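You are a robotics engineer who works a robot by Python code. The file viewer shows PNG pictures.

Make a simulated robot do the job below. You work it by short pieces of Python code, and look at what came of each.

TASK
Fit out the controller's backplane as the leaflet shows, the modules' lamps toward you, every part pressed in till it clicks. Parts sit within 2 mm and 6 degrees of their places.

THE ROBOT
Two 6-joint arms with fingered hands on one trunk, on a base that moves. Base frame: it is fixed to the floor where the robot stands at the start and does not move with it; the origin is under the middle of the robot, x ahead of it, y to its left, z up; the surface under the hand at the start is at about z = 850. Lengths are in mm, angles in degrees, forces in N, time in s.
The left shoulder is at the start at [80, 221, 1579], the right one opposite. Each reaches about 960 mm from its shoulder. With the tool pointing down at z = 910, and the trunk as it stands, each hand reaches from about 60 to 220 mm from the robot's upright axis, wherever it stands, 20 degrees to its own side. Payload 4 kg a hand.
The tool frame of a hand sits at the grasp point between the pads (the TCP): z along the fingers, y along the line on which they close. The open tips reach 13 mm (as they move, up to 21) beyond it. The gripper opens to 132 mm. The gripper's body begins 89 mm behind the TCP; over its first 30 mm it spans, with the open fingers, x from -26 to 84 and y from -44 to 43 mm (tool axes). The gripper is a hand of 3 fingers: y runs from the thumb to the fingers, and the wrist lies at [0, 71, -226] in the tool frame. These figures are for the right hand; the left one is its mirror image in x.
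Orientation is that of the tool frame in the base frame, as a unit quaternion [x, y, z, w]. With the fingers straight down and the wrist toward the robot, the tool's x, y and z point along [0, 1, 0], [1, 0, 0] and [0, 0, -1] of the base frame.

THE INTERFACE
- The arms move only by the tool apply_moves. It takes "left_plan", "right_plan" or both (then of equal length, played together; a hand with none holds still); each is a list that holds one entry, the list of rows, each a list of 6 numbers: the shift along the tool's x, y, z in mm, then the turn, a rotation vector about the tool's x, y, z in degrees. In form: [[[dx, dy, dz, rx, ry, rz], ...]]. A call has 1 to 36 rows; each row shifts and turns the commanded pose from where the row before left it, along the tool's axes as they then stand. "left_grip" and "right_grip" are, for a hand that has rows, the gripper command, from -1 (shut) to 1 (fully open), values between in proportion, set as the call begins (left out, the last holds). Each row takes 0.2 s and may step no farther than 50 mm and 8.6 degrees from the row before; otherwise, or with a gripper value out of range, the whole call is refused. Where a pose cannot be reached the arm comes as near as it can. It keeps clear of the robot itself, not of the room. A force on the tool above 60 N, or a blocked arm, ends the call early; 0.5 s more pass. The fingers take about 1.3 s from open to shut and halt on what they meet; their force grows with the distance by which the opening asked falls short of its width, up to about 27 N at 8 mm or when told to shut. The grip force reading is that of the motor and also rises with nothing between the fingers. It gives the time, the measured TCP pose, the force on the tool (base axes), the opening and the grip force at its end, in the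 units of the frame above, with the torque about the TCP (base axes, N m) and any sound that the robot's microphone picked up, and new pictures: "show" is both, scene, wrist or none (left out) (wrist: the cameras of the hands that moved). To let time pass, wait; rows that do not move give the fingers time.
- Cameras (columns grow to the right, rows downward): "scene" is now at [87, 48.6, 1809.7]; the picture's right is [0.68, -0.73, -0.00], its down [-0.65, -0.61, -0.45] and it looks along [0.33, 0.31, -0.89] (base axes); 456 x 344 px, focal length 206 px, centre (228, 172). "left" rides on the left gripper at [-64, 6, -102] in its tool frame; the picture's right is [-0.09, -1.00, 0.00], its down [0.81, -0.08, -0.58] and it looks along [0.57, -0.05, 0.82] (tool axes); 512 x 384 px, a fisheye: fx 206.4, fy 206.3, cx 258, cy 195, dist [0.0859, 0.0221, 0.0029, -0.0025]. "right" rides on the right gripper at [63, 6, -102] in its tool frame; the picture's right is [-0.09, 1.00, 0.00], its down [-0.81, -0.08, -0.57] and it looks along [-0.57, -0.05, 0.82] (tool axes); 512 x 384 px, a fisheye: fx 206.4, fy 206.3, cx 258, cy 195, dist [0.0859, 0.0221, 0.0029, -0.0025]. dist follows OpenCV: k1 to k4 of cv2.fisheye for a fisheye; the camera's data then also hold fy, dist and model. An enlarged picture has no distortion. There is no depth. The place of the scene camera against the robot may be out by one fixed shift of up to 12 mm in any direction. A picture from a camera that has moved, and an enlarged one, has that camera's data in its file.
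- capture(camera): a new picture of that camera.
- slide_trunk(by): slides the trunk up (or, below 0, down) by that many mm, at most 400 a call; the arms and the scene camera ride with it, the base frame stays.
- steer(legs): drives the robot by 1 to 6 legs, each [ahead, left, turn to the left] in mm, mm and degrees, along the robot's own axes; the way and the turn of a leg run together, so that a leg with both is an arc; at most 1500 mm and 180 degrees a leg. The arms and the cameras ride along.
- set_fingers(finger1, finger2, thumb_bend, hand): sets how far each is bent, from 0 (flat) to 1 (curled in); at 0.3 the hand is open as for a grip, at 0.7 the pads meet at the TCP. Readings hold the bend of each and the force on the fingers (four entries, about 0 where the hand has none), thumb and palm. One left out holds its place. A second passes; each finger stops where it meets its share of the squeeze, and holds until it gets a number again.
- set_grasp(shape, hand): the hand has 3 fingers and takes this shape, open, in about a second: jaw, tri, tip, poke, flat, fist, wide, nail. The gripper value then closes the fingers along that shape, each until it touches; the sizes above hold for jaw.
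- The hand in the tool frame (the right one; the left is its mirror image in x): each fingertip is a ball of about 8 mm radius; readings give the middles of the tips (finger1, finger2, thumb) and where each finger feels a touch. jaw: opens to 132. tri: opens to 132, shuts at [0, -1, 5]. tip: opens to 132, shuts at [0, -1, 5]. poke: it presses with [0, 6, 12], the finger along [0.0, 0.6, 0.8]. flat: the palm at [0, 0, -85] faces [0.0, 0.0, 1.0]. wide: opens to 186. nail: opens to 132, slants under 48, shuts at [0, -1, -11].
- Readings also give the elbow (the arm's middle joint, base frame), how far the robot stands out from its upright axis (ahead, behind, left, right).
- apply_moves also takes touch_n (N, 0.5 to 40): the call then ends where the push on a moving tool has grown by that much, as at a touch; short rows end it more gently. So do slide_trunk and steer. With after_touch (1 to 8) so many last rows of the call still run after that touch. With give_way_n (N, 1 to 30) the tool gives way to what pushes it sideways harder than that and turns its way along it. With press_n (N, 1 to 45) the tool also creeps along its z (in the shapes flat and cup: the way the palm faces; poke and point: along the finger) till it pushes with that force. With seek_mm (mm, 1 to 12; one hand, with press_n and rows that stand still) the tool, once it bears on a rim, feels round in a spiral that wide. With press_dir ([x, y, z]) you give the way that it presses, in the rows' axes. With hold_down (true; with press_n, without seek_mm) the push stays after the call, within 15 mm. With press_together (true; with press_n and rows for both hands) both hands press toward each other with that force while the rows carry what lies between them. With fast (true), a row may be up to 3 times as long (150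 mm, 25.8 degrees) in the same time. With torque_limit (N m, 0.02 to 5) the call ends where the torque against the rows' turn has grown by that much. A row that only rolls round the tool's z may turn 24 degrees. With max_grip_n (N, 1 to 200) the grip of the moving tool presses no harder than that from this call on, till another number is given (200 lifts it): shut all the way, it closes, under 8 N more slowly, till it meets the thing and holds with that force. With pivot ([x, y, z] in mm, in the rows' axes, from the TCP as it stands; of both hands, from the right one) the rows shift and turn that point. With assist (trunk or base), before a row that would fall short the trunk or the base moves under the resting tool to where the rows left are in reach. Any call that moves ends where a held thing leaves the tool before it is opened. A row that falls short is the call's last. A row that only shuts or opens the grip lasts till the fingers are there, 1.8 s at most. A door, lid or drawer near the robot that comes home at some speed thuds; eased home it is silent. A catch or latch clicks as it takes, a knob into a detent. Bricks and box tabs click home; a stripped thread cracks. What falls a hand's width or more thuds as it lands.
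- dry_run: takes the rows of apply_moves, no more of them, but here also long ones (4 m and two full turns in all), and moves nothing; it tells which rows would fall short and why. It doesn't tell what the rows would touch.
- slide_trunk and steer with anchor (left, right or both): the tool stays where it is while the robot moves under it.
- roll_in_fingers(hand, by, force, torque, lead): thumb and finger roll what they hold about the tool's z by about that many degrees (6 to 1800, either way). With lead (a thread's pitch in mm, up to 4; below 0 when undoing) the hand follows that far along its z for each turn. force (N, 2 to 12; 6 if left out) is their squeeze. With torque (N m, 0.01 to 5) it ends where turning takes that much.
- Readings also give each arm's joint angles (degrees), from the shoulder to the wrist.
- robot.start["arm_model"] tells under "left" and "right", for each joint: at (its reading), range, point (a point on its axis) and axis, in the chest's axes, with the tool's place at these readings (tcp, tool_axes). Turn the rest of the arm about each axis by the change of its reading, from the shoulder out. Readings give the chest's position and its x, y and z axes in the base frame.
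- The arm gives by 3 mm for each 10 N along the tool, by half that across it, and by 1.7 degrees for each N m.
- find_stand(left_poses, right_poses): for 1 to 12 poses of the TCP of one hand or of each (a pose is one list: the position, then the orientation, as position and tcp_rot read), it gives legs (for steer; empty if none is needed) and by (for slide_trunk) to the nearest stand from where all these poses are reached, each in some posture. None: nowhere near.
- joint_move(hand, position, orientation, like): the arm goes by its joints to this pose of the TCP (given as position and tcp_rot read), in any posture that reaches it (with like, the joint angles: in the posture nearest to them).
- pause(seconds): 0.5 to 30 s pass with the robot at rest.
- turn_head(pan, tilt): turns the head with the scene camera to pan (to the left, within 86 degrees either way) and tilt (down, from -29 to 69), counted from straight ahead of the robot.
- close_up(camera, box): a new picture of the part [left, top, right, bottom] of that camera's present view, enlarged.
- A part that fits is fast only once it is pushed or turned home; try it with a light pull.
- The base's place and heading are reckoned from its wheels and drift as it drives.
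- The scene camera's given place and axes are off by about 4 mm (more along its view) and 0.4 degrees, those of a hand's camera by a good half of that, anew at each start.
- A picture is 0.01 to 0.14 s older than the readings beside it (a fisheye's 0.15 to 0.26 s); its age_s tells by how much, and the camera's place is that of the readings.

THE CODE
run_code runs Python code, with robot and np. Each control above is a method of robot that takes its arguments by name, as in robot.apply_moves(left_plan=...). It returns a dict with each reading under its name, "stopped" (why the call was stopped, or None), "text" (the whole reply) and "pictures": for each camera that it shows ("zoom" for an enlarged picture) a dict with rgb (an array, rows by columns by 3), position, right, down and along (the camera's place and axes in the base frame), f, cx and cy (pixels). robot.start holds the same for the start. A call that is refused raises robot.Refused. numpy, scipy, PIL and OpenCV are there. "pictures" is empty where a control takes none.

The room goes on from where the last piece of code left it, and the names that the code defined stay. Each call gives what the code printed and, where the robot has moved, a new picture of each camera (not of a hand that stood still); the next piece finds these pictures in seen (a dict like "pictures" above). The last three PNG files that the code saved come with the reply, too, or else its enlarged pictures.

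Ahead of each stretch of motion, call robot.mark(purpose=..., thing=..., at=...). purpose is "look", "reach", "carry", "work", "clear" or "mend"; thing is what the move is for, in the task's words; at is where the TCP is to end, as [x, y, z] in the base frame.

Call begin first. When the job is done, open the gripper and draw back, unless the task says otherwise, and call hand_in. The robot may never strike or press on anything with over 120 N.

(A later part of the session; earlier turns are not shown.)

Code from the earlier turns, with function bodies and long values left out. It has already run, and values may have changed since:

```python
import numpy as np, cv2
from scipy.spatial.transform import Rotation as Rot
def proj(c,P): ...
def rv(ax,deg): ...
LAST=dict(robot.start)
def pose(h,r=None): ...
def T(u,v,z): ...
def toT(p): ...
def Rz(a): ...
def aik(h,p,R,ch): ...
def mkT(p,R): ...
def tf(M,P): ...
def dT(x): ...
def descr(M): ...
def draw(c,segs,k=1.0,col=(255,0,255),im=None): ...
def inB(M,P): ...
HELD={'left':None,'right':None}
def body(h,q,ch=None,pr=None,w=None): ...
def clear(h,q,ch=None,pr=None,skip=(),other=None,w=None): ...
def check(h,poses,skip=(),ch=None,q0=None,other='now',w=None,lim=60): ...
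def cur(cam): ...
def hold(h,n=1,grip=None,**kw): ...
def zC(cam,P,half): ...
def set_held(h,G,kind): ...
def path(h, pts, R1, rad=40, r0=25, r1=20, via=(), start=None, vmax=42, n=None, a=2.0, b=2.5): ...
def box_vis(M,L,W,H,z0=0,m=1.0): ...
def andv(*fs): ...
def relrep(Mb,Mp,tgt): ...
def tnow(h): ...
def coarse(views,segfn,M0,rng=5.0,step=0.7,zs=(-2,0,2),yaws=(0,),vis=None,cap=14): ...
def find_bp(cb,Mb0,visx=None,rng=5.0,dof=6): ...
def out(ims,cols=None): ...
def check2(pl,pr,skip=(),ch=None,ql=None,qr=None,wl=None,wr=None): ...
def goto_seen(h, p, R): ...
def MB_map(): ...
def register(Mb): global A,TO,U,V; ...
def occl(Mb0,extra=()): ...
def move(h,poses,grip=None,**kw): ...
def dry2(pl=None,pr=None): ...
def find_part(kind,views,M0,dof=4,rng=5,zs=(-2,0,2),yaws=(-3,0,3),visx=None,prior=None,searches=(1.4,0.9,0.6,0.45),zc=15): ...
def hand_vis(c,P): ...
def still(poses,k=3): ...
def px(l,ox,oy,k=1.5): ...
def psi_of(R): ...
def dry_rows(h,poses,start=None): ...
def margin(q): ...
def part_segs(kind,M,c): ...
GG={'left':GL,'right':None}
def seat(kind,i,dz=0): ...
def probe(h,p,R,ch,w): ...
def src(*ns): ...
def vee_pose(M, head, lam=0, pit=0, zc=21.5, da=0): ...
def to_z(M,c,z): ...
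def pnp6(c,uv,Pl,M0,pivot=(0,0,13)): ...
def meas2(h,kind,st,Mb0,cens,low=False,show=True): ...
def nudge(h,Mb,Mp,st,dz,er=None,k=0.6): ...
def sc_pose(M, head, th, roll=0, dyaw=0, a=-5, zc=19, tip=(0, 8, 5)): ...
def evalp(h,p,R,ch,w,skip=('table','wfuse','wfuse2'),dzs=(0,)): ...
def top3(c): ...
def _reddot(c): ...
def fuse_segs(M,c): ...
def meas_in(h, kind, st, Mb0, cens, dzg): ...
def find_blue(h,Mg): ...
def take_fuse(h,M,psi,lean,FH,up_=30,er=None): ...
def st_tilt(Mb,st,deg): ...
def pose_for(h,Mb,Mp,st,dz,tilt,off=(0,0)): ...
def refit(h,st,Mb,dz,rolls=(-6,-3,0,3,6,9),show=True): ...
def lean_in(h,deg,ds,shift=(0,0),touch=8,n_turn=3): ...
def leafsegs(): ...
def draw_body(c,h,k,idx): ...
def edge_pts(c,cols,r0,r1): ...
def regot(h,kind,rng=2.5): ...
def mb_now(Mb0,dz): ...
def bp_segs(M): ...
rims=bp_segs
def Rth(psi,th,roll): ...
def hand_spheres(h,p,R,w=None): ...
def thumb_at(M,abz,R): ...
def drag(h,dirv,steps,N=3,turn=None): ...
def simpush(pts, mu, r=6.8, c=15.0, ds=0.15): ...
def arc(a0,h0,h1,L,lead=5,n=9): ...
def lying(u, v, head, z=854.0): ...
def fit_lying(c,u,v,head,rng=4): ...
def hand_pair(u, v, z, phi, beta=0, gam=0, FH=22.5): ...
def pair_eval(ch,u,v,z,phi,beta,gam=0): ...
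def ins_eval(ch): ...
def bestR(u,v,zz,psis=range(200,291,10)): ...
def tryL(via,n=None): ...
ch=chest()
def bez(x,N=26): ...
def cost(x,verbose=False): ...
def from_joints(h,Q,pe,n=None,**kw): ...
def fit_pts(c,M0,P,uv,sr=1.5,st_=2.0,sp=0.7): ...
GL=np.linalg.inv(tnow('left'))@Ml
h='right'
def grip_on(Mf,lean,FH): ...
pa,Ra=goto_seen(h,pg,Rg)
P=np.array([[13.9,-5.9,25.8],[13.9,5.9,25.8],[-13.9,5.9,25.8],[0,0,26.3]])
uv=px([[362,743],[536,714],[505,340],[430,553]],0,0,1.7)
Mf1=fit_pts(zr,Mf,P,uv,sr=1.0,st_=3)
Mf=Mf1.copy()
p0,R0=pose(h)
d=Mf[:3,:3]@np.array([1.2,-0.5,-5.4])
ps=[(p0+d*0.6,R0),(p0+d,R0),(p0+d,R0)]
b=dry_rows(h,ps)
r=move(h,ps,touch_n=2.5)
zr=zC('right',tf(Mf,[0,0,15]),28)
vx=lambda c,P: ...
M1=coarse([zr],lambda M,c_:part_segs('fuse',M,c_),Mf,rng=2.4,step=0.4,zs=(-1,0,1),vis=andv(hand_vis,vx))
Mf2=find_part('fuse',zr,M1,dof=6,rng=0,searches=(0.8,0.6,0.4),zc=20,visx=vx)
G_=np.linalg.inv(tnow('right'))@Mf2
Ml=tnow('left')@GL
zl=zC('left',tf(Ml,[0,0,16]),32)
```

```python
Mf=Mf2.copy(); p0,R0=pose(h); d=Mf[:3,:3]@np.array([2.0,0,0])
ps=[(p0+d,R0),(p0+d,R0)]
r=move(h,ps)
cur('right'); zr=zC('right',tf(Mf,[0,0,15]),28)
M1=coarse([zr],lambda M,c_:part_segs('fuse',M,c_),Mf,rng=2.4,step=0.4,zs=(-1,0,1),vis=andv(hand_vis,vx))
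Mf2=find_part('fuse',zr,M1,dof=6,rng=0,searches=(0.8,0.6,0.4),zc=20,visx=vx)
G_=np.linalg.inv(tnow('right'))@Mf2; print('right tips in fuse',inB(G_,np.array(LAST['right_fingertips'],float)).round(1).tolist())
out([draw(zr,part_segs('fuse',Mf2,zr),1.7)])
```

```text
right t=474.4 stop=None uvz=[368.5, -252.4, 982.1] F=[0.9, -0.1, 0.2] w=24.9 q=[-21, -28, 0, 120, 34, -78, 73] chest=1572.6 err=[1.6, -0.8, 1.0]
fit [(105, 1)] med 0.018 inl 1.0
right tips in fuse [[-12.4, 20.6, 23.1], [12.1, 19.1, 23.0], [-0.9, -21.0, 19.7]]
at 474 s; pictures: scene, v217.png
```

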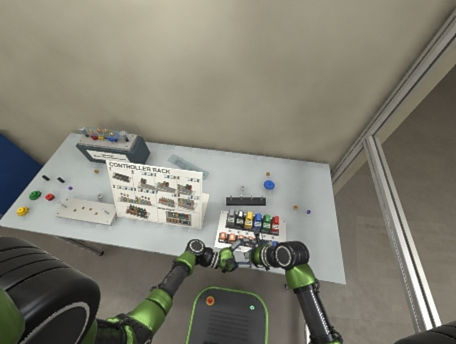

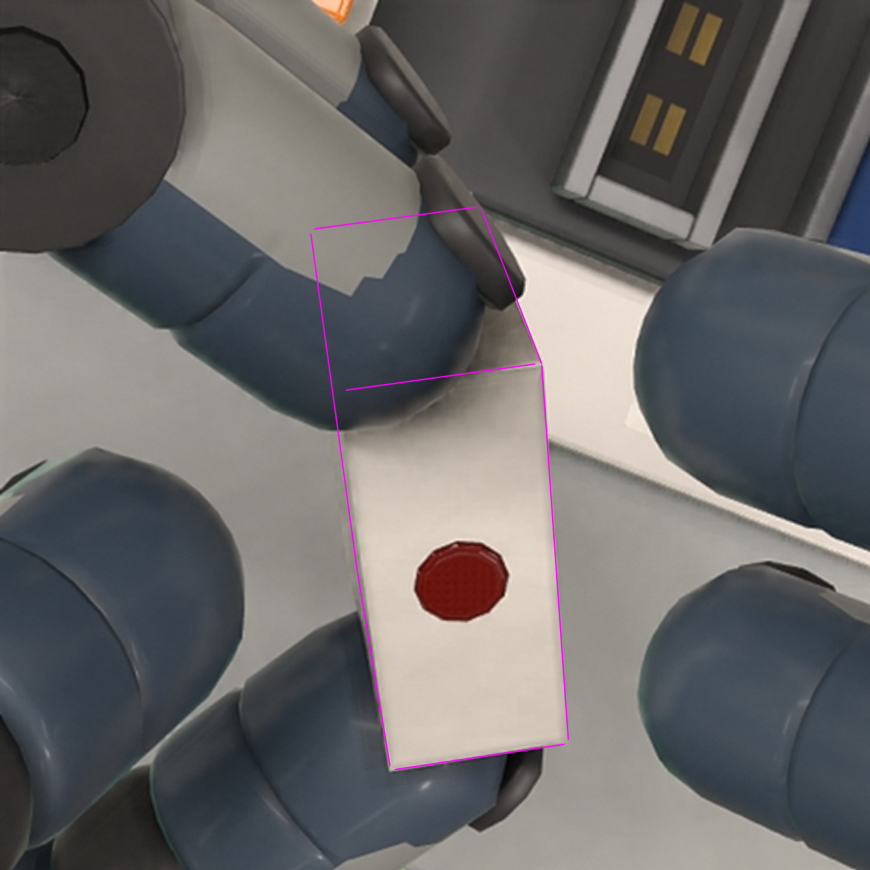

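```python
r=hold('right',4,grip=0,max_grip_n=22); print(r['left_finger forces'],r['left_fingertips'],r['left_force'],r.get('right_touch'))
cur('right'); zr=zC('right',tf(Mf2,[0,0,15]),28); out([draw(zr,part_segs('fuse',Mf2,zr),1.7)])
```

```text
right t=476.1 stop=None uvz=[368.8, -252.5, 981.9] F=[0.2, -0.5, -0.4] w=7.2 q=[-21, -28, 0, 120, 34, -78, 73] chest=1572.6
  >> right_mean force: [0.15, 0.19, 0.14]
  tips [[11.7, 11.2, 5.8], [-11.8, 11.3, 5.2], [-0.4, -12.0, 2.9]] ff [11.2, 11.2, 0.1, 0.1, 21.9, 0.0] tq [-0.01, 0.0, 0.0]
[6.7, 4.4, 0.0, 0.0, 11.4, 0.0] [[-11.5, 19.0, 4.5], [12.3, 19.9, 4.3], [0.2, -21.5, 3.4]] [-0.6, 0.2, 1.2] [[12.2, 5.5, 5.0], [-10.8, 5.5, 4.1], [-0.3, -5.7, 4.4]]
at 476 s; pictures: scene, right, v218.png
```

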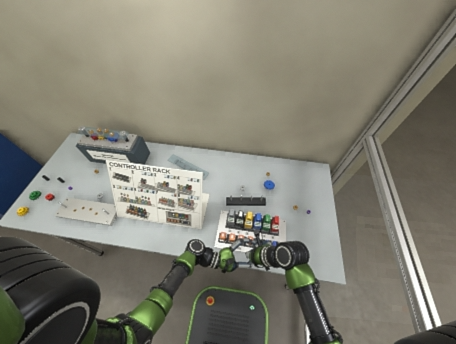

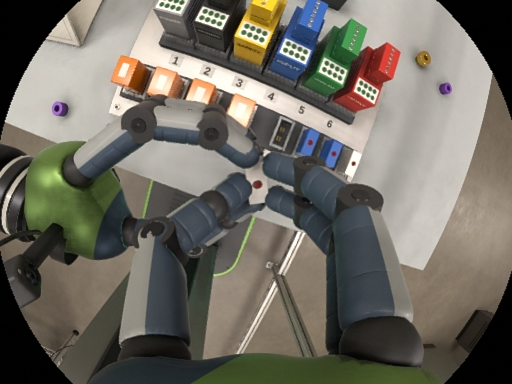

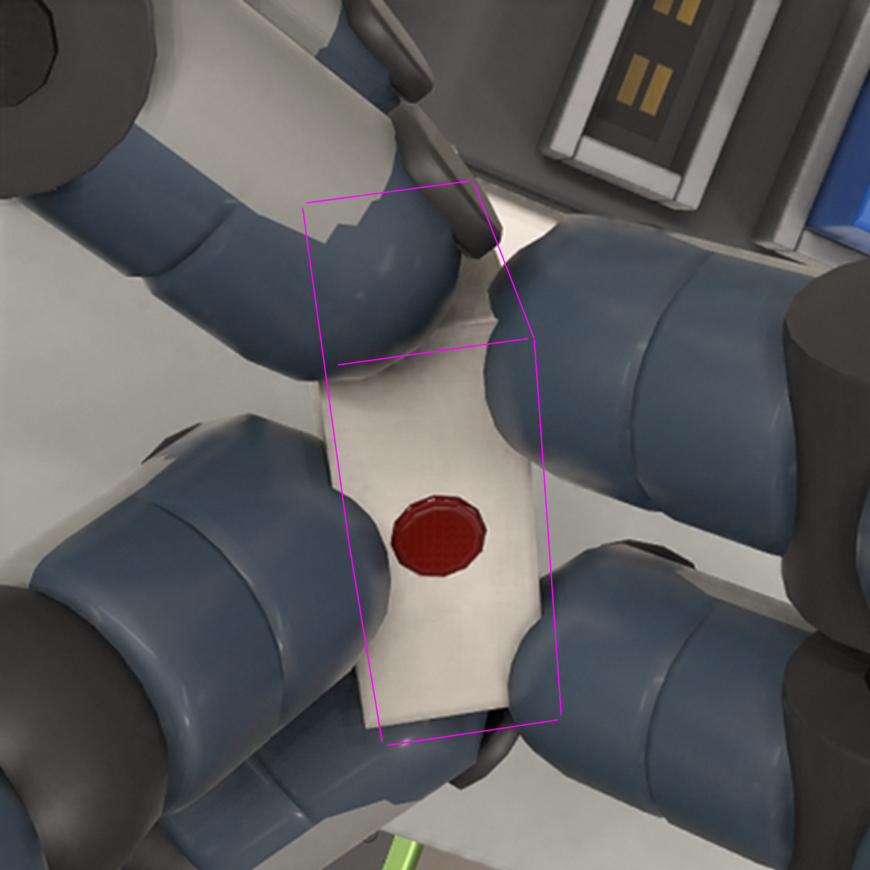

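```python
h='right'
M1=Mf2@dT([-0.9,-0.9,0,0,0,0])
P=np.array([[13.9,-5.9,25.8],[0,0,26.3]]); uv=px([[367,728],[439,536]],0,0,1.7)
Mh=fit_pts(zr,M1,P,uv,sr=0.5,st_=1.0)
GG['right']=np.linalg.inv(tnow('right'))@Mh; set_held('right',GG['right'],'fuse'); HELD['left']=[] if isinstance(HELD['left'],list) else None
print(inB(GG['right'],np.array(LAST['right_fingertips'],float)).round(1).tolist())
st=seat('f',0)@mkT([0,0,0],Rz(180)); MBP=MB_map()
Th=MBP@st@dT([0,0,21,0,0,0])@np.linalg.inv(GG['right']); ph,Rh=Th[:3,3],Th[:3,:3]; print(toT(ph),psi_of(Rh),Rh.round(2))
pL,RL=pose('left'); zL=RL[:,2]
pl=[(pL,RL),(pL-zL*2,RL)]+path('left',[pL-zL*60,pL-zL*125+[0,0,45]],RL,rad=30,start=(pL-zL*2,RL),vmax=26)
pr=path('right',[ph+[0,0,42],ph],Rh,rad=25,r0=0,r1=22,vmax=18)
k0=6; N=max(len(pl),k0+len(pr))+1
pr2=[pose('right')]*k0+pr; pr2+=[pr2[-1]]*(N-len(pr2)); pl2=pl+[pl[-1]]*(N-len(pl))
ql,qr=check2(pl2,pr2,wl=44,wr=8); dry2(pl2,pr2)
print([toT(p).round().astype(int).tolist() for p,R in pl]); print([toT(p).round().astype(int).tolist() for p,R in pr])
print([round(clear('left',ql[i],ch,pl2[i],(),body('right',qr[i],ch,pr2[i],8),44)['other']) for i in range(N)])
```

```text
x [-0.9  0.   0.3 -0.1 -0.2 -0.2] res [ 0.2 -0.3 -0.2  0.3]
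[[-10.5, 11.6, 21.6], [13.0, 11.7, 21.8], [1.7, -11.8, 21.3]]
[ 412.3 -274.5  915.5] 269.7188431498247 [[ 0.8  0.6  0.1]
 [ 0.6 -0.8 -0.1]
 [ 0.   0.1 -1. ]]
left rows 15 bad [(8, 'lim', [19.0, -27.0, 0.0, 91.0, 64.0, -108.0, -51.0]), (9, 'lim', [21.0, -27.0, 0.0, 91.0, 64.0, -109.0, -51.0]), (10, 'lim', [21.0, -27.0, 0.0, 91.0, 64.0, -109.0, -51.0]), (11, 'lim', [21.0, -27.0, 0.0, 91.0, 64.0, -109.0, -51.0])] end q [21.0, -27.0, 0.0, 91.0, 64.0, -109.0, -51.0] minmargin -4.8 {'r3': (55, 1), 'r2': (57, 3), 'other': (3, 0)}
right rows 15 bad [] end q [-16.0, -11.0, 0.0, 99.0, 32.0, -79.0, 102.0] minmargin 27.7 {'plate': (6, 13), 'table': (35, 13), 'm3': (44, 12), 'm2': (55, 13), 'm4': (39, 13), 'mf4': (59, 13), 'm5': (44, 13), 'p4': (59, 13), 'r3': (16, 13), 'r2': (45, 13), 'f3': (59, 13), 'f2': (34, 13), 'f1': (12, 13)}
["left hand would fall short: row 10 (row 10: the arm would meet the robot's body; short by 5.0 mm and 0.0 degrees; the last pose is in reach with the trunk moved by -800.0 mm; with assist the robot looks for a place from which the rows are in reach)"]
[[371, -241, 969], [370, -239, 969], [366, -231, 969], [356, -214, 969], [346, -196, 972], [335, -178, 980], [326, -161, 991], [317, -146, 1003], [311, -136, 1011], [309, -132, 1014]]
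[[374, -255, 979], [385, -261, 973], [395, -266, 967], [403, -270, 959], [410, -273, 947], [412, -274, 930], [412, -275, 920], [412, -275, 916]]
[3, 4, 6, 17, 24, 32, 39, 59, 77, 90, 99, 103, 103, 102, 102]
at 476 s; pictures: scene
```

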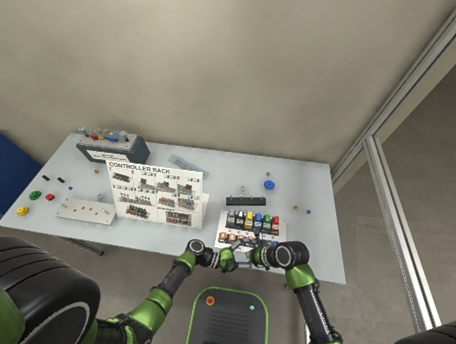

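```python
best=[]
for u in (340,360,380):
  for v in (-130,-110,-90):
    for zz in (1010,1040,1070):
      for dphi in (-20,-10,0,10):
        R=Rz(dphi)@RL; qs,D=aik('left',T(u,v,zz),R,ch)
        if qs:
            c=clear('left',qs[0],ch,(T(u,v,zz),R),(),body('right',qr[-1],ch,pr2[-1],8),44); best.append((min(margin(qs[0]),min(c.values())/3),u,v,zz,dphi,round(c['other']),round(c['leaf']),qs[0].round().astype(int).tolist()))
best.sort(key=lambda x:-x[0])
for x in best[:8]: print(round(x[0]),x[1:])
```

```text
2 (380, -130, 1010, -10, 76, 76, [14, -12, 0, 80, 63, -113, -49])
2 (380, -130, 1010, 10, 67, 110, [14, -24, 0, 88, 72, -95, -45])
2 (380, -130, 1040, 10, 64, 119, [14, -26, 0, 96, 73, -97, -40])
2 (380, -110, 1010, 0, 89, 92, [20, -17, 0, 84, 65, -109, -48])
2 (380, -130, 1070, 10, 70, 128, [14, -28, 0, 102, 73, -98, -36])
2 (380, -90, 1010, 0, 107, 85, [24, -16, 0, 83, 63, -113, -50])
1 (360, -130, 1010, -10, 80, 94, [15, -15, 0, 82, 62, -114, -50])
1 (380, -130, 1010, 0, 72, 102, [15, -18, 0, 85, 68, -105, -46])
at 476 s; pictures: none, as the robot has not moved
```

```python
best=[]; SRr=body('right',qr[-1],ch,pr2[-1],8); side=np.cross([0,0,1],zL); side/=np.linalg.norm(side)
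for u in (300,330,360,390):
  for v in (-170,-140,-110):
    for zz in (970,1000,1040):
      for dphi in (-15,0,15,30):
       for be in (0,15,30):
        R=Rz(dphi)@rv(side,be)@RL; qs,D=aik('left',T(u,v,zz),R,ch)
        if qs and margin(qs[0])>8:
            c=clear('left',qs[0],ch,(T(u,v,zz),R),(),SRr,44); best.append((min(margin(qs[0]),min(c.values())/4),u,v,zz,dphi,be,round(margin(qs[0])),round(c['other']),round(min(c.values())),qs[0].round().astype(int).tolist()))
best.sort(key=lambda x:-x[0])
for x in best[:10]: print(round(x[0]),x[1:])
```

```text
25 (300, -140, 1000, 30, 0, 25, 107, 107, [-21, -41, 0, 93, 107, -49, -56])
22 (330, -140, 1000, 30, 30, 24, 89, 89, [-19, -42, 0, 115, 57, -56, 9])
22 (300, -140, 970, 30, 0, 28, 110, 89, [-21, -38, 0, 85, 110, -50, -62])
22 (330, -140, 1000, 30, 15, 24, 88, 88, [-14, -42, 0, 105, 77, -52, -21])
22 (300, -170, 970, 30, 15, 26, 91, 87, [-51, -40, 0, 99, 103, -19, -30])
22 (300, -140, 970, 30, 15, 23, 113, 87, [-24, -43, 0, 99, 88, -42, -29])
22 (300, -170, 1000, 30, 15, 23, 86, 86, [-51, -43, 0, 106, 91, -19, -17])
21 (330, -140, 1040, 30, 30, 22, 85, 85, [-19, -44, 0, 123, 54, -59, 15])
21 (300, -170, 970, 30, 30, 25, 88, 85, [-45, -41, 0, 109, 56, -33, 22])
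21 (300, -140, 970, 30, 30, 23, 109, 85, [-27, -43, 0, 110, 62, -46, 7])
at 476 s; pictures: none, as the robot has not moved
```

```python
RLe=Rz(26)@rv(side,5)@RL
pl=[(pL,RL),(pL-zL*2,RL)]+path('left',[pL-zL*55,T(310,-145,1000)],RLe,rad=30,r0=22,r1=0,start=(pL-zL*2,RL),vmax=24)
k0=6; N=max(len(pl),k0+len(pr))+1
pr2=[pose('right')]*k0+pr; pr2+=[pr2[-1]]*(N-len(pr2)); pl2=pl+[pl[-1]]*(N-len(pl))
ql,qr=check2(pl2,pr2,wl=44,wr=8); dry2(pl2,pr2)
print([round(clear('left',ql[i],ch,pl2[i],(),body('right',qr[i],ch,pr2[i],8),44)['other']) for i in range(N)]); print(ql.round()[::2])
```

```text
left rows 15 bad [] end q [-7.0, -41.0, 0.0, 97.0, 87.0, -61.0, -42.0] minmargin 21.8 {'r3': (55, 1), 'r2': (57, 3), 'other': (3, 0)}
right rows 15 bad [] end q [-16.0, -11.0, 0.0, 99.0, 32.0, -79.0, 102.0] minmargin 27.7 {'plate': (6, 13), 'table': (35, 13), 'm3': (44, 12), 'm2': (55, 13), 'm4': (39, 13), 'mf4': (59, 13), 'm5': (44, 13), 'p4': (59, 13), 'r3': (16, 13), 'r2': (45, 13), 'f3': (59, 13), 'f2': (34, 13), 'f1': (12, 13)}
['every row is in reach']
[3, 4, 7, 17, 24, 29, 36, 52, 69, 83, 95, 101, 100, 100, 100]
[[-15. -16.   0.  75.  81. -78. -46.]
 [-12. -17.   0.  76.  80. -80. -47.]
 [ -6. -25.   0.  83.  80. -78. -46.]
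 [ -7. -36.   0.  94.  85. -65. -43.]
 [ -7. -41.   0.  97.  87. -61. -42.]
 [ -7. -41.   0.  97.  87. -61. -42.]
 [ -7. -41.   0.  97.  87. -61. -42.]
 [ -7. -41.   0.  97.  87. -61. -42.]]
at 476 s; pictures: scene
```

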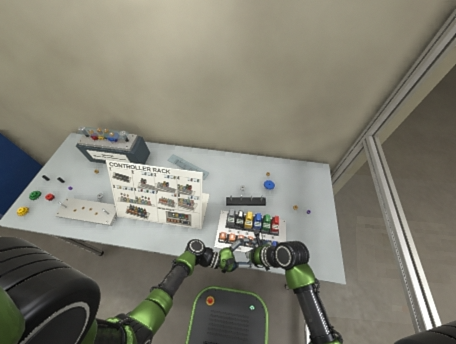

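```python
robot.mark(purpose='clear',thing='white fuse, now in the right hand',at=[float(x) for x in pl[-1][0].round(0)])
r=move('left',pl,grip=44); print(r['right_finger forces'],r['right_fingertips'])
im=regot('right','fuse'); out([im]); print(GG['right'].round(2))
```

```text
left t=479.3 stop=None uvz=[307.6, -145.2, 997.7] F=[0.5, 0.0, -0.3] w=43.1 q=[-13, -41, 0, 97, 91, -56, -43] chest=1572.1 err=[-2.4, -0.2, -2.3]
[11.3, 11.2, 0.0, 0.0, 22.4, 0.1] [[11.7, 11.2, 5.8], [-11.8, 11.3, 5.2], [-0.4, -12.0, 2.9]]
fit [(200, 1)] med 0.031 inl 0.91
([376.83, -246.28, 958.86], [-150.88, 23.18, 0.78]) tips in part [[-10.0, 11.6, 20.8], [13.4, 11.7, 22.0], [2.2, -11.7, 20.7]] [11.3, 11.2, 0.0, 0.0, 22.4, 0.1] [[11.7, 11.2, 5.8], [-11.8, 11.3, 5.2], [-0.4, -12.0, 2.9]]
[[-1.  -0.  -0.   2.2]
 [-0.   1.   0.1 -3.3]
 [ 0.   0.1 -1.  25. ]
 [ 0.   0.   0.   1. ]]
at 479 s; pictures: scene, left, v219.png
```

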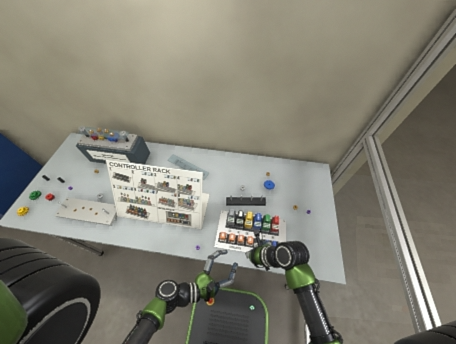

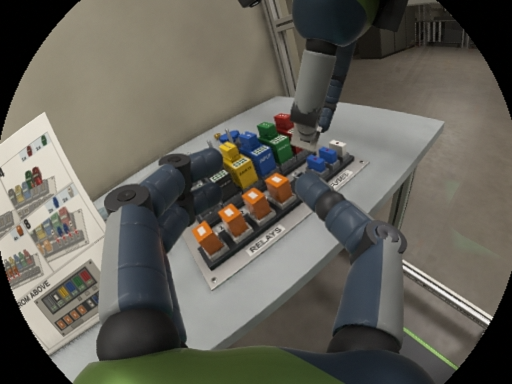

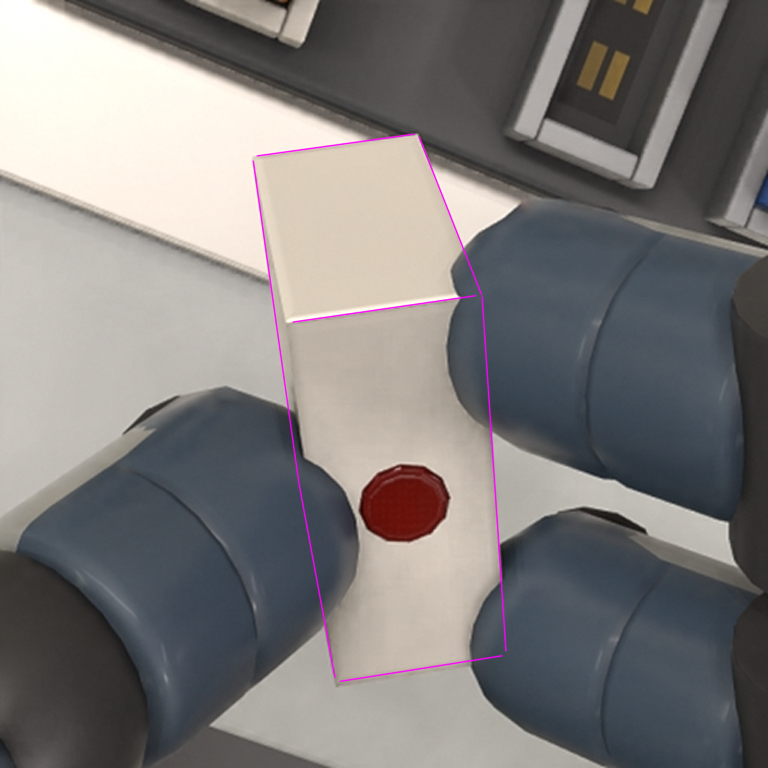

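```python
h='right'; cur(h); Mp=tnow(h)@GG[h]
CF=[([-81.0,-85,9],52),([-81.0,-15,9],50)]
cbs=[zC(h,tf(MBP,c_),hf) for c_,hf in CF]
Mb=find_bp(cbs,MBP,occl(MBP,[box_vis(Mp,28,12,26,m=1.4)]),rng=7,dof=4); print(descr(Mb))
out([draw(cbs[0],rims(Mb),1.7),draw(cbs[1],rims(Mb),1.7)])
print(np.degrees(np.arcsin(GG[h][1,2])), Rot.from_matrix(GG[h][:3,:3]@np.diag([-1,1,-1.])).as_rotvec(degrees=True).round(1))
```

```text
fit [(307, 0), (289, 0)] med 0.035 inl 0.99
([506.0, -229.74, 866.8], [-0.59, 0.0, 0.0])
8.112978155984385 [8.1 1.4 0.3]
at 479 s; pictures: v220.png
```

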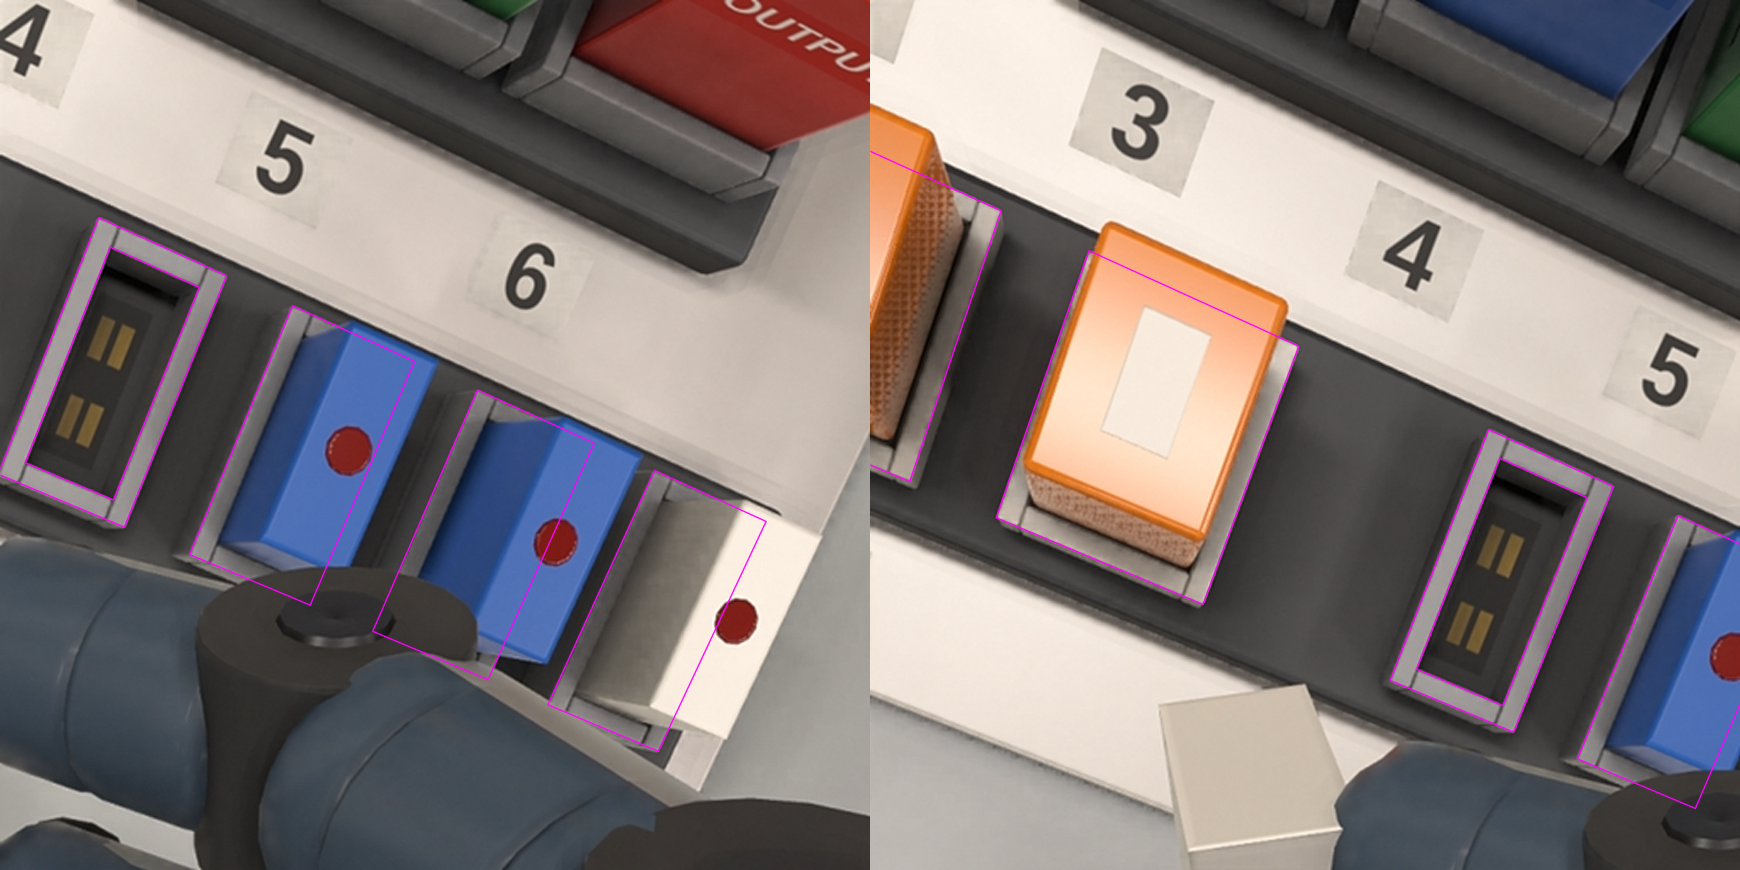

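```python
register(Mb); MBP=MB_map()
Tt=Mb@st@dT([0,0,15.5,0,0,0])@np.linalg.inv(GG[h]); ph,Rh=goto_seen(h,Tt[:3,3],Tt[:3,:3])
ps=still(path(h,[ph+[0,0,42],ph],Rh,rad=25,r0=0,r1=22,vmax=20),2); check(h,ps,w=8); b=dry_rows(h,ps); assert not b[0],b
robot.mark(purpose='carry',thing='white fuse to the first fuse socket',at=[float(x) for x in (ph-[0,0,15]).round(0)])
r=move(h,ps)
Mb,Mp,E=meas2(h,'fuse',st,Mb,CF)
```

```text
registered: map was off by [5.  0.8] -0.09 robot [  29.8 -182.     0.5]
right rows 10 bad [] end q [-15.0, -9.0, 0.0, 96.0, 31.0, -80.0, 103.0] minmargin 28.8 {'plate': (1, 7), 'table': (29, 7), 'm3': (43, 6), 'm2': (51, 7), 'm4': (37, 7), 'mf4': (57, 7), 'm5': (40, 7), 'p4': (56, 7), 'p3': (55, 7), 'p5': (57, 7), 'r3': (13, 7), 'r2': (41, 7), 'f3': (56, 7), 'f2': (31, 7), 'f1': (7, 7), 'other': (47, 0)}
right t=481.6 stop=None uvz=[413.0, -274.6, 908.8] F=[-0.4, -0.2, 0.1] w=7.3 q=[-15, -9, 0, 96, 31, -80, 103] chest=1572.2 err=[-0.6, 1.3, -0.9]
  >> right_mean force: [0.15, 0.01, 0.07]
fit [(231, 1)] med 0.009 inl 0.99
slip [ 0.5  0.1 -1.2] 0.34
fit [(168, 0), (193, 0)] med 0.052 inl 0.99
bp ([503.02, -229.78, 866.98], [-0.57, 0.0, 0.0])
part vs seat: da,db,dz [-0.0, 1.35, 16.69] roll,pitch,yaw [0.18, -0.47, 0.13]
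at 482 s; pictures: scene, right, v221.png
```

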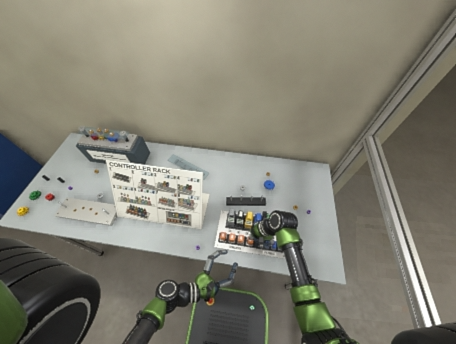

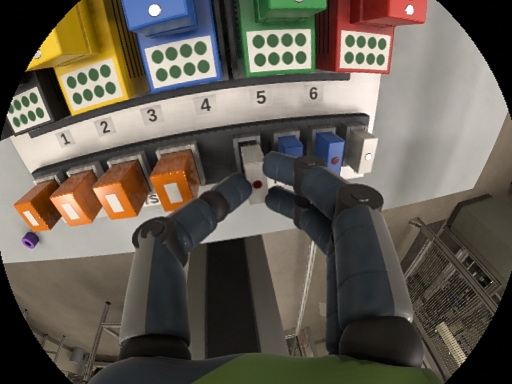

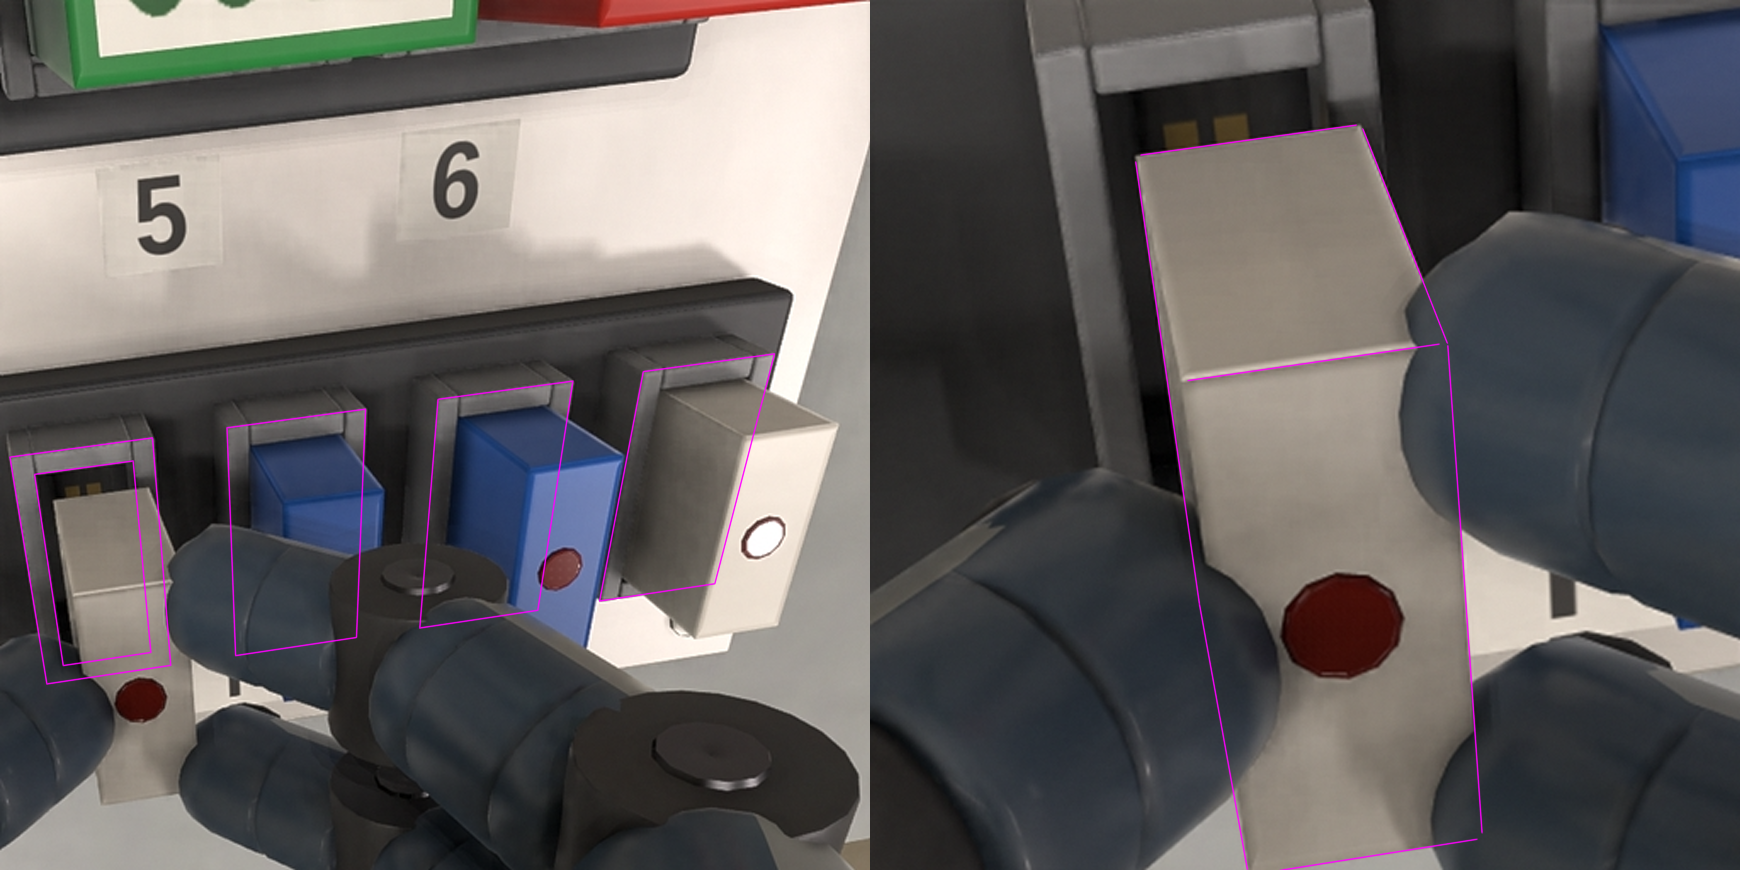

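```python
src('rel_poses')
pe=pose_for(h,Mb,Mp,st,10.6,0); print(type(pe),len(pe))
```

```text
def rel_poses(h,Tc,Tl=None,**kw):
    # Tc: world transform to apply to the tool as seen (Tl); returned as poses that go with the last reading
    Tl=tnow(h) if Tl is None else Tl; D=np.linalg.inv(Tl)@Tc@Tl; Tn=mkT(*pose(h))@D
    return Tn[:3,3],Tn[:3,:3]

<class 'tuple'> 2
at 482 s; pictures: none, as the robot has not moved
```

```python
p0,R0=pose(h); ps=[(np.r_[pe[0][:2],p0[2]-3],pe[1]),pe,pe,pe]; b=dry_rows(h,ps); assert not b[0],b
r=move(h,ps,touch_n=3)
Mb,Mp,E=meas2(h,'fuse',st,Mb,CF)
```

```text
right t=482.6 stop=None uvz=[415.5, -273.6, 902.5] F=[1.1, 0.0, 0.5] w=7.3 q=[-16, -9, 0, 96, 31, -79, 102] chest=1572.2 err=[2.6, -0.3, -0.2]
  >> right_mean force: [0.68, 0.57, 0.71]
fit [(236, 1)] med 0.01 inl 1.0
slip [ 0.3 -0.   0.1] 0.88
fit [(122, 0), (143, 0)] med 0.042 inl 0.97
bp ([503.4, -230.2, 868.26], [-0.59, 0.0, 0.0])
part vs seat: da,db,dz [-0.51, 0.09, 10.22] roll,pitch,yaw [0.6, 0.67, 0.47]
at 483 s; pictures: scene, right, v222.png
```

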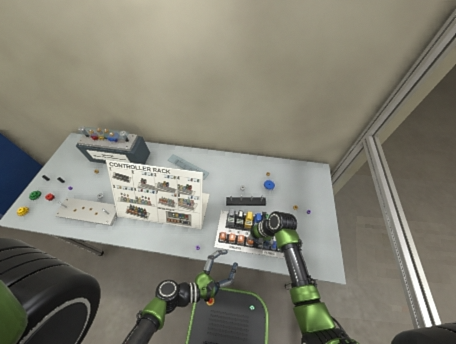

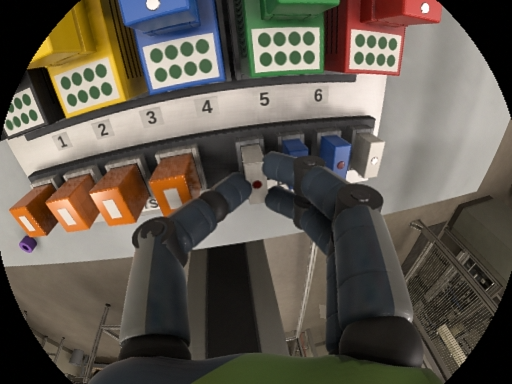

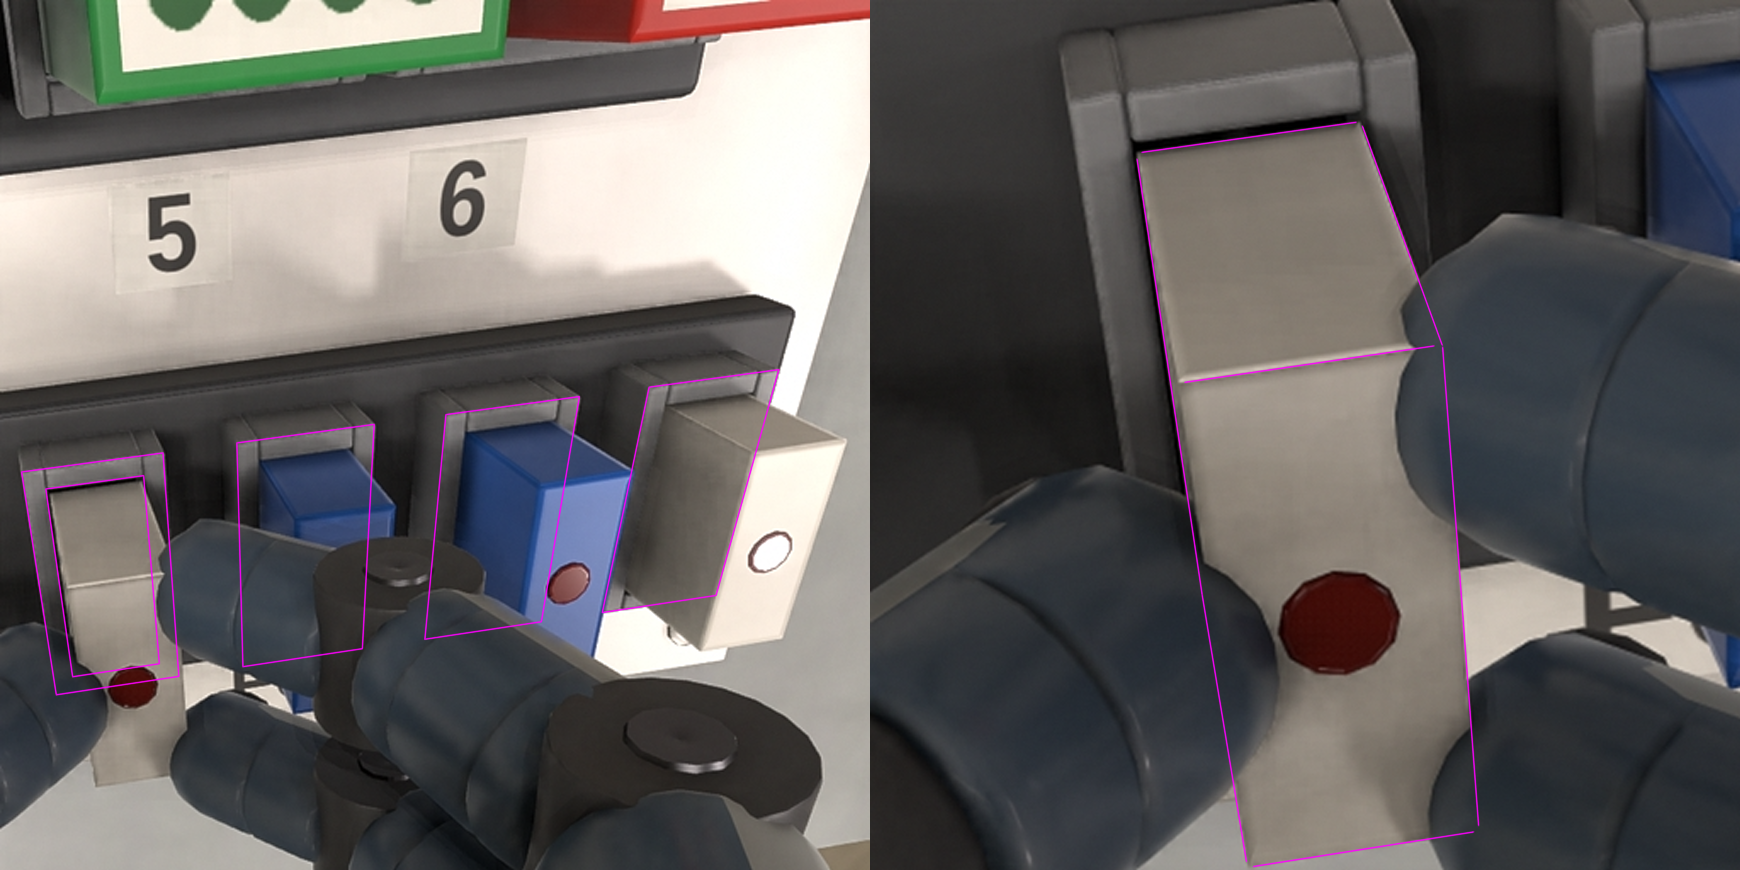

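```python
robot.mark(purpose='work',thing='white fuse: press it into its socket',at=[float(x) for x in (pose(h)[0]-[0,0,10]).round(0)])
r=lean_in(h,0,[1.5,3,5,7,9,11,12.5],shift=(-0.4,0),touch=8,n_turn=1)
print([l for l in r['text'].split('\n') if 'heard' in l])
Mb=mb_now(Mb,3); Mp,E=refit(h,st,Mb,3,rolls=(-3,0,3))
```

```text
right t=484.4 stop=stopped in row 6 (right hand): the force on the tool changed by as much as was asked; the  uvz=[413.5, -273.5, 898.3] F=[0.5, -1.3, 0.6] w=7.7 q=[-16, -9, 0, 95, 31, -78, 102] chest=1572.1 err=[-1.6, 0.2, 8.3]
went 4.2 [12.4, 10.9, 0.0, 0.1, 22.5, 0.0] [[11.7, 6.4, 4.6], [-11.9, 5.0, 3.8], [0.0, -5.9, 3.6]]
[]
fit [(0, 0), (0, 0)] med 0.0 inl 1.0
([-42976.73, 88.94, 1261.43], [-95.63, 0.0, 0.0])
Traceback (most recent call last):
  File "code370", line 5, in <module>
    Mb=mb_now(Mb,3); Mp,E=refit(h,st,Mb,3,rolls=(-3,0,3))
                          ~~~~~^^^^^^^^^^^^^^^^^^^^^^^^^^
  File "code283", line 7, in refit
    o=edge_obs(cp,part_segs('fuse',M,cp),0.2,1.0,lambda c_,P:andv(hand_vis,vx)(c_,P)); d=_reddot(cp)[0]; e=np.linalg.norm(d-proj(cp,tf(M,[[0,0,26.2]])),axis=1).min()
                                                                                                           ~~~~~~~~~~~~~~~~~~~~~~~~~~~~~~~~~~~~~~~~~~~~~~~~~~~~~~~~^^
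ValueError: zero-size array to reduction operation minimum which has no identity
at 484 s; pictures: scene, right, 1328_zoom.png, 1329_zoom.png, 1330_zoom.png
```

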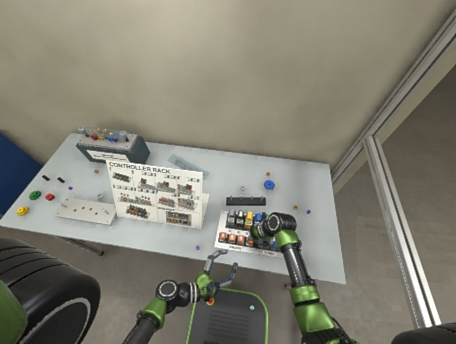

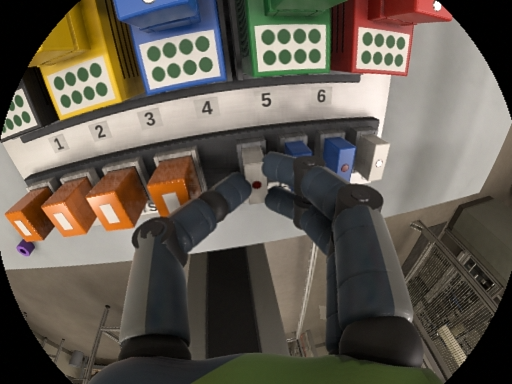

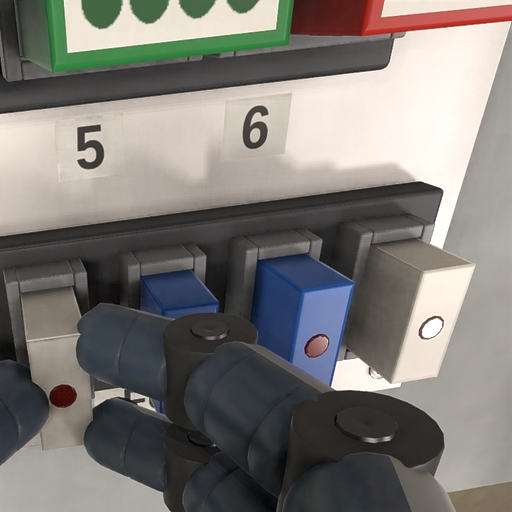

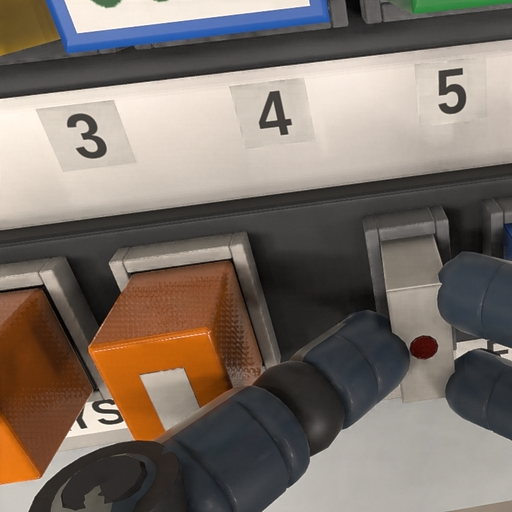

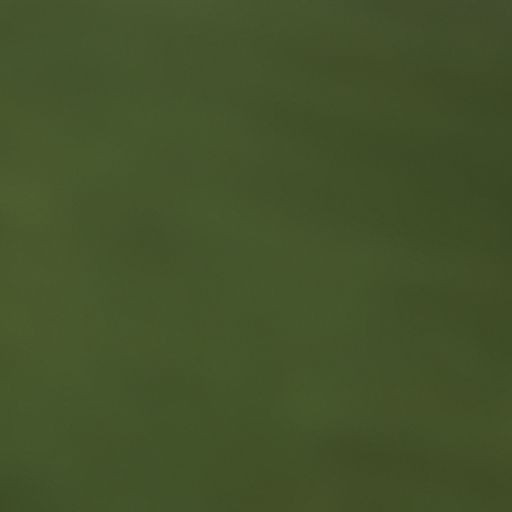

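```python
cur(h); cbs=[zC(h,tf(Mb0_,c_),hf) for Mb0_ in [MBP] for c_,hf in CF]
for Mb0 in (MBP@dT([1.5,0.3,0,0,0,0]),MBP@dT([0,0,1,0,0,0]),MBP@dT([2.5,0,-1,0,0,0])):
    Mx=find_bp(cbs,Mb0,occl(Mb0,[box_vis(Mb0@st@dT([0,0,5.5,0,0,0]),28,12,26,m=2.0)]),rng=3.5,dof=4); print(descr(Mx))
    if np.linalg.norm(Mx[:3,3]-MBP[:3,3])<8: Mb=Mx
out([draw(cbs[0],rims(Mb),1.7),draw(cbs[1],rims(Mb),1.7)])
```

```text
fit [(109, 0), (87, 0)] med 0.03 inl 1.0
([502.28, -228.73, 867.69], [-0.51, 0.0, 0.0])
fit [(113, 0), (91, 0)] med 0.03 inl 0.98
([502.27, -228.73, 867.65], [-0.51, 0.0, 0.0])
fit [(0, 0), (0, 0)] med 0.0 inl 1.0
([-46281.42, 140.71, 1185.43], [-98.89, 0.0, 0.0])
at 484 s; pictures: v223.png
```

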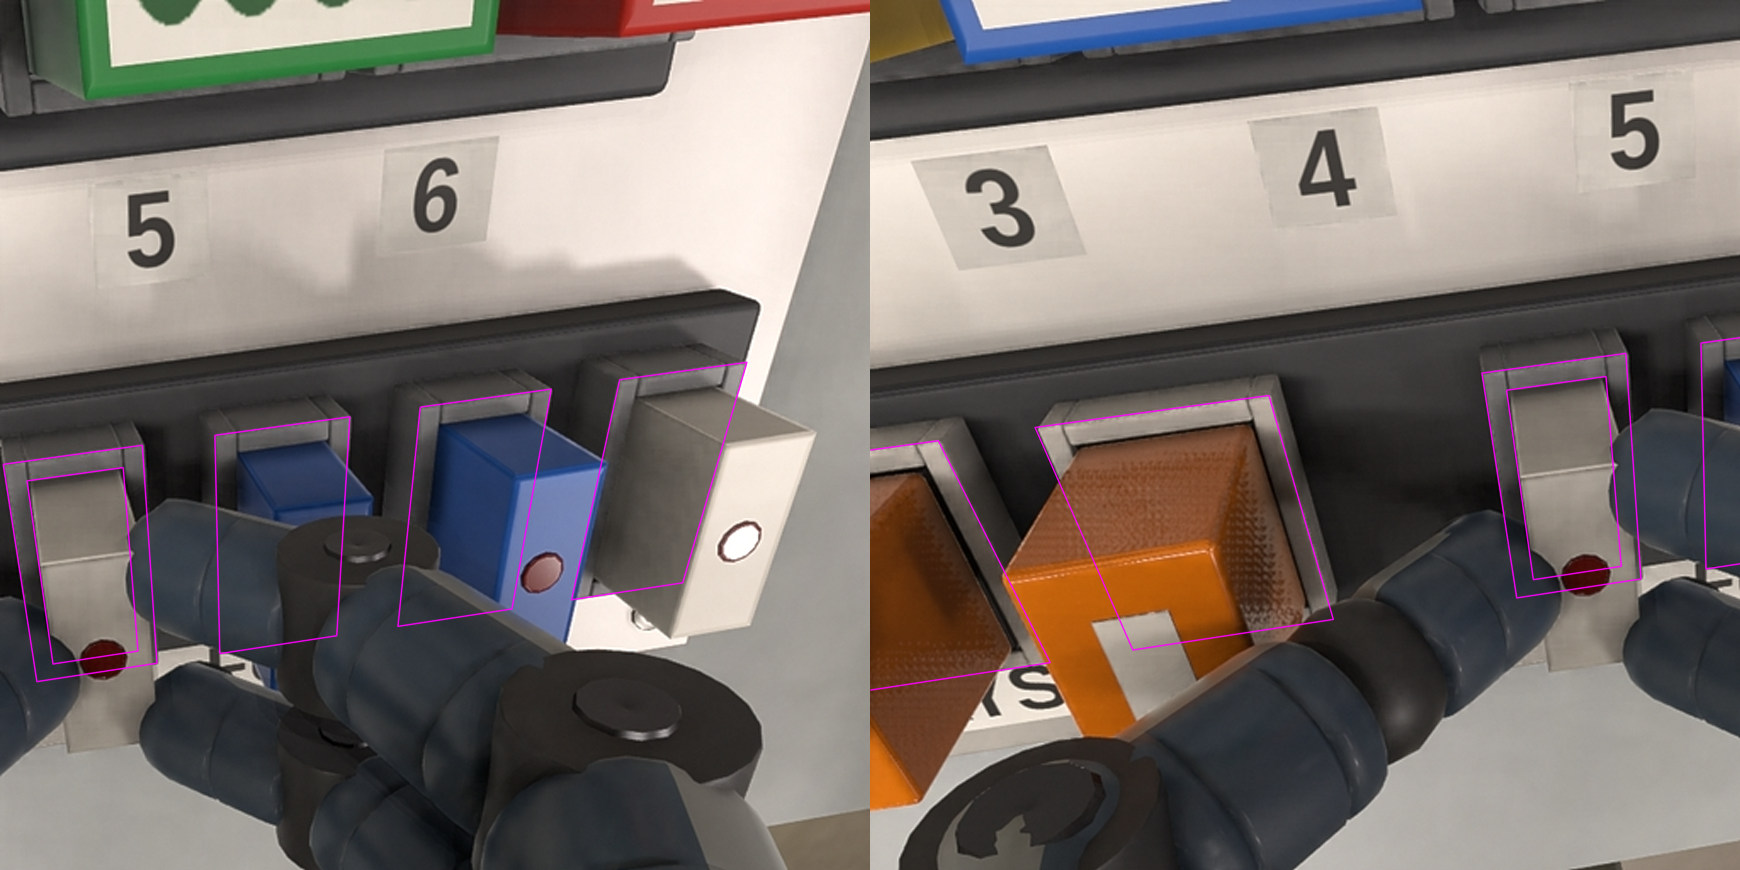

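```python
print('predicted from grip:'); relrep(Mb,tnow(h)@GG[h],st)
Mp,E=refit(h,st,Mb,6,rolls=(-3,0,3))
```

```text
predicted from grip:
part vs seat: da,db,dz [-0.23, -0.29, 5.28] roll,pitch,yaw [0.65, 0.91, 0.42]
edges 199 dot px 2.0
part vs seat: da,db,dz [0.04, 0.21, 4.98] roll,pitch,yaw [2.01, 1.11, 0.43]
grip point vs seat [ 0.5 -0.6 27. ]
tips in part [[-10.0, 11.9, 20.7], [13.8, 11.9, 21.0], [2.3, -11.5, 20.3]] [12.4, 10.9, 0.0, 0.1, 22.5, 0.0]
at 484 s; pictures: v224.png
```

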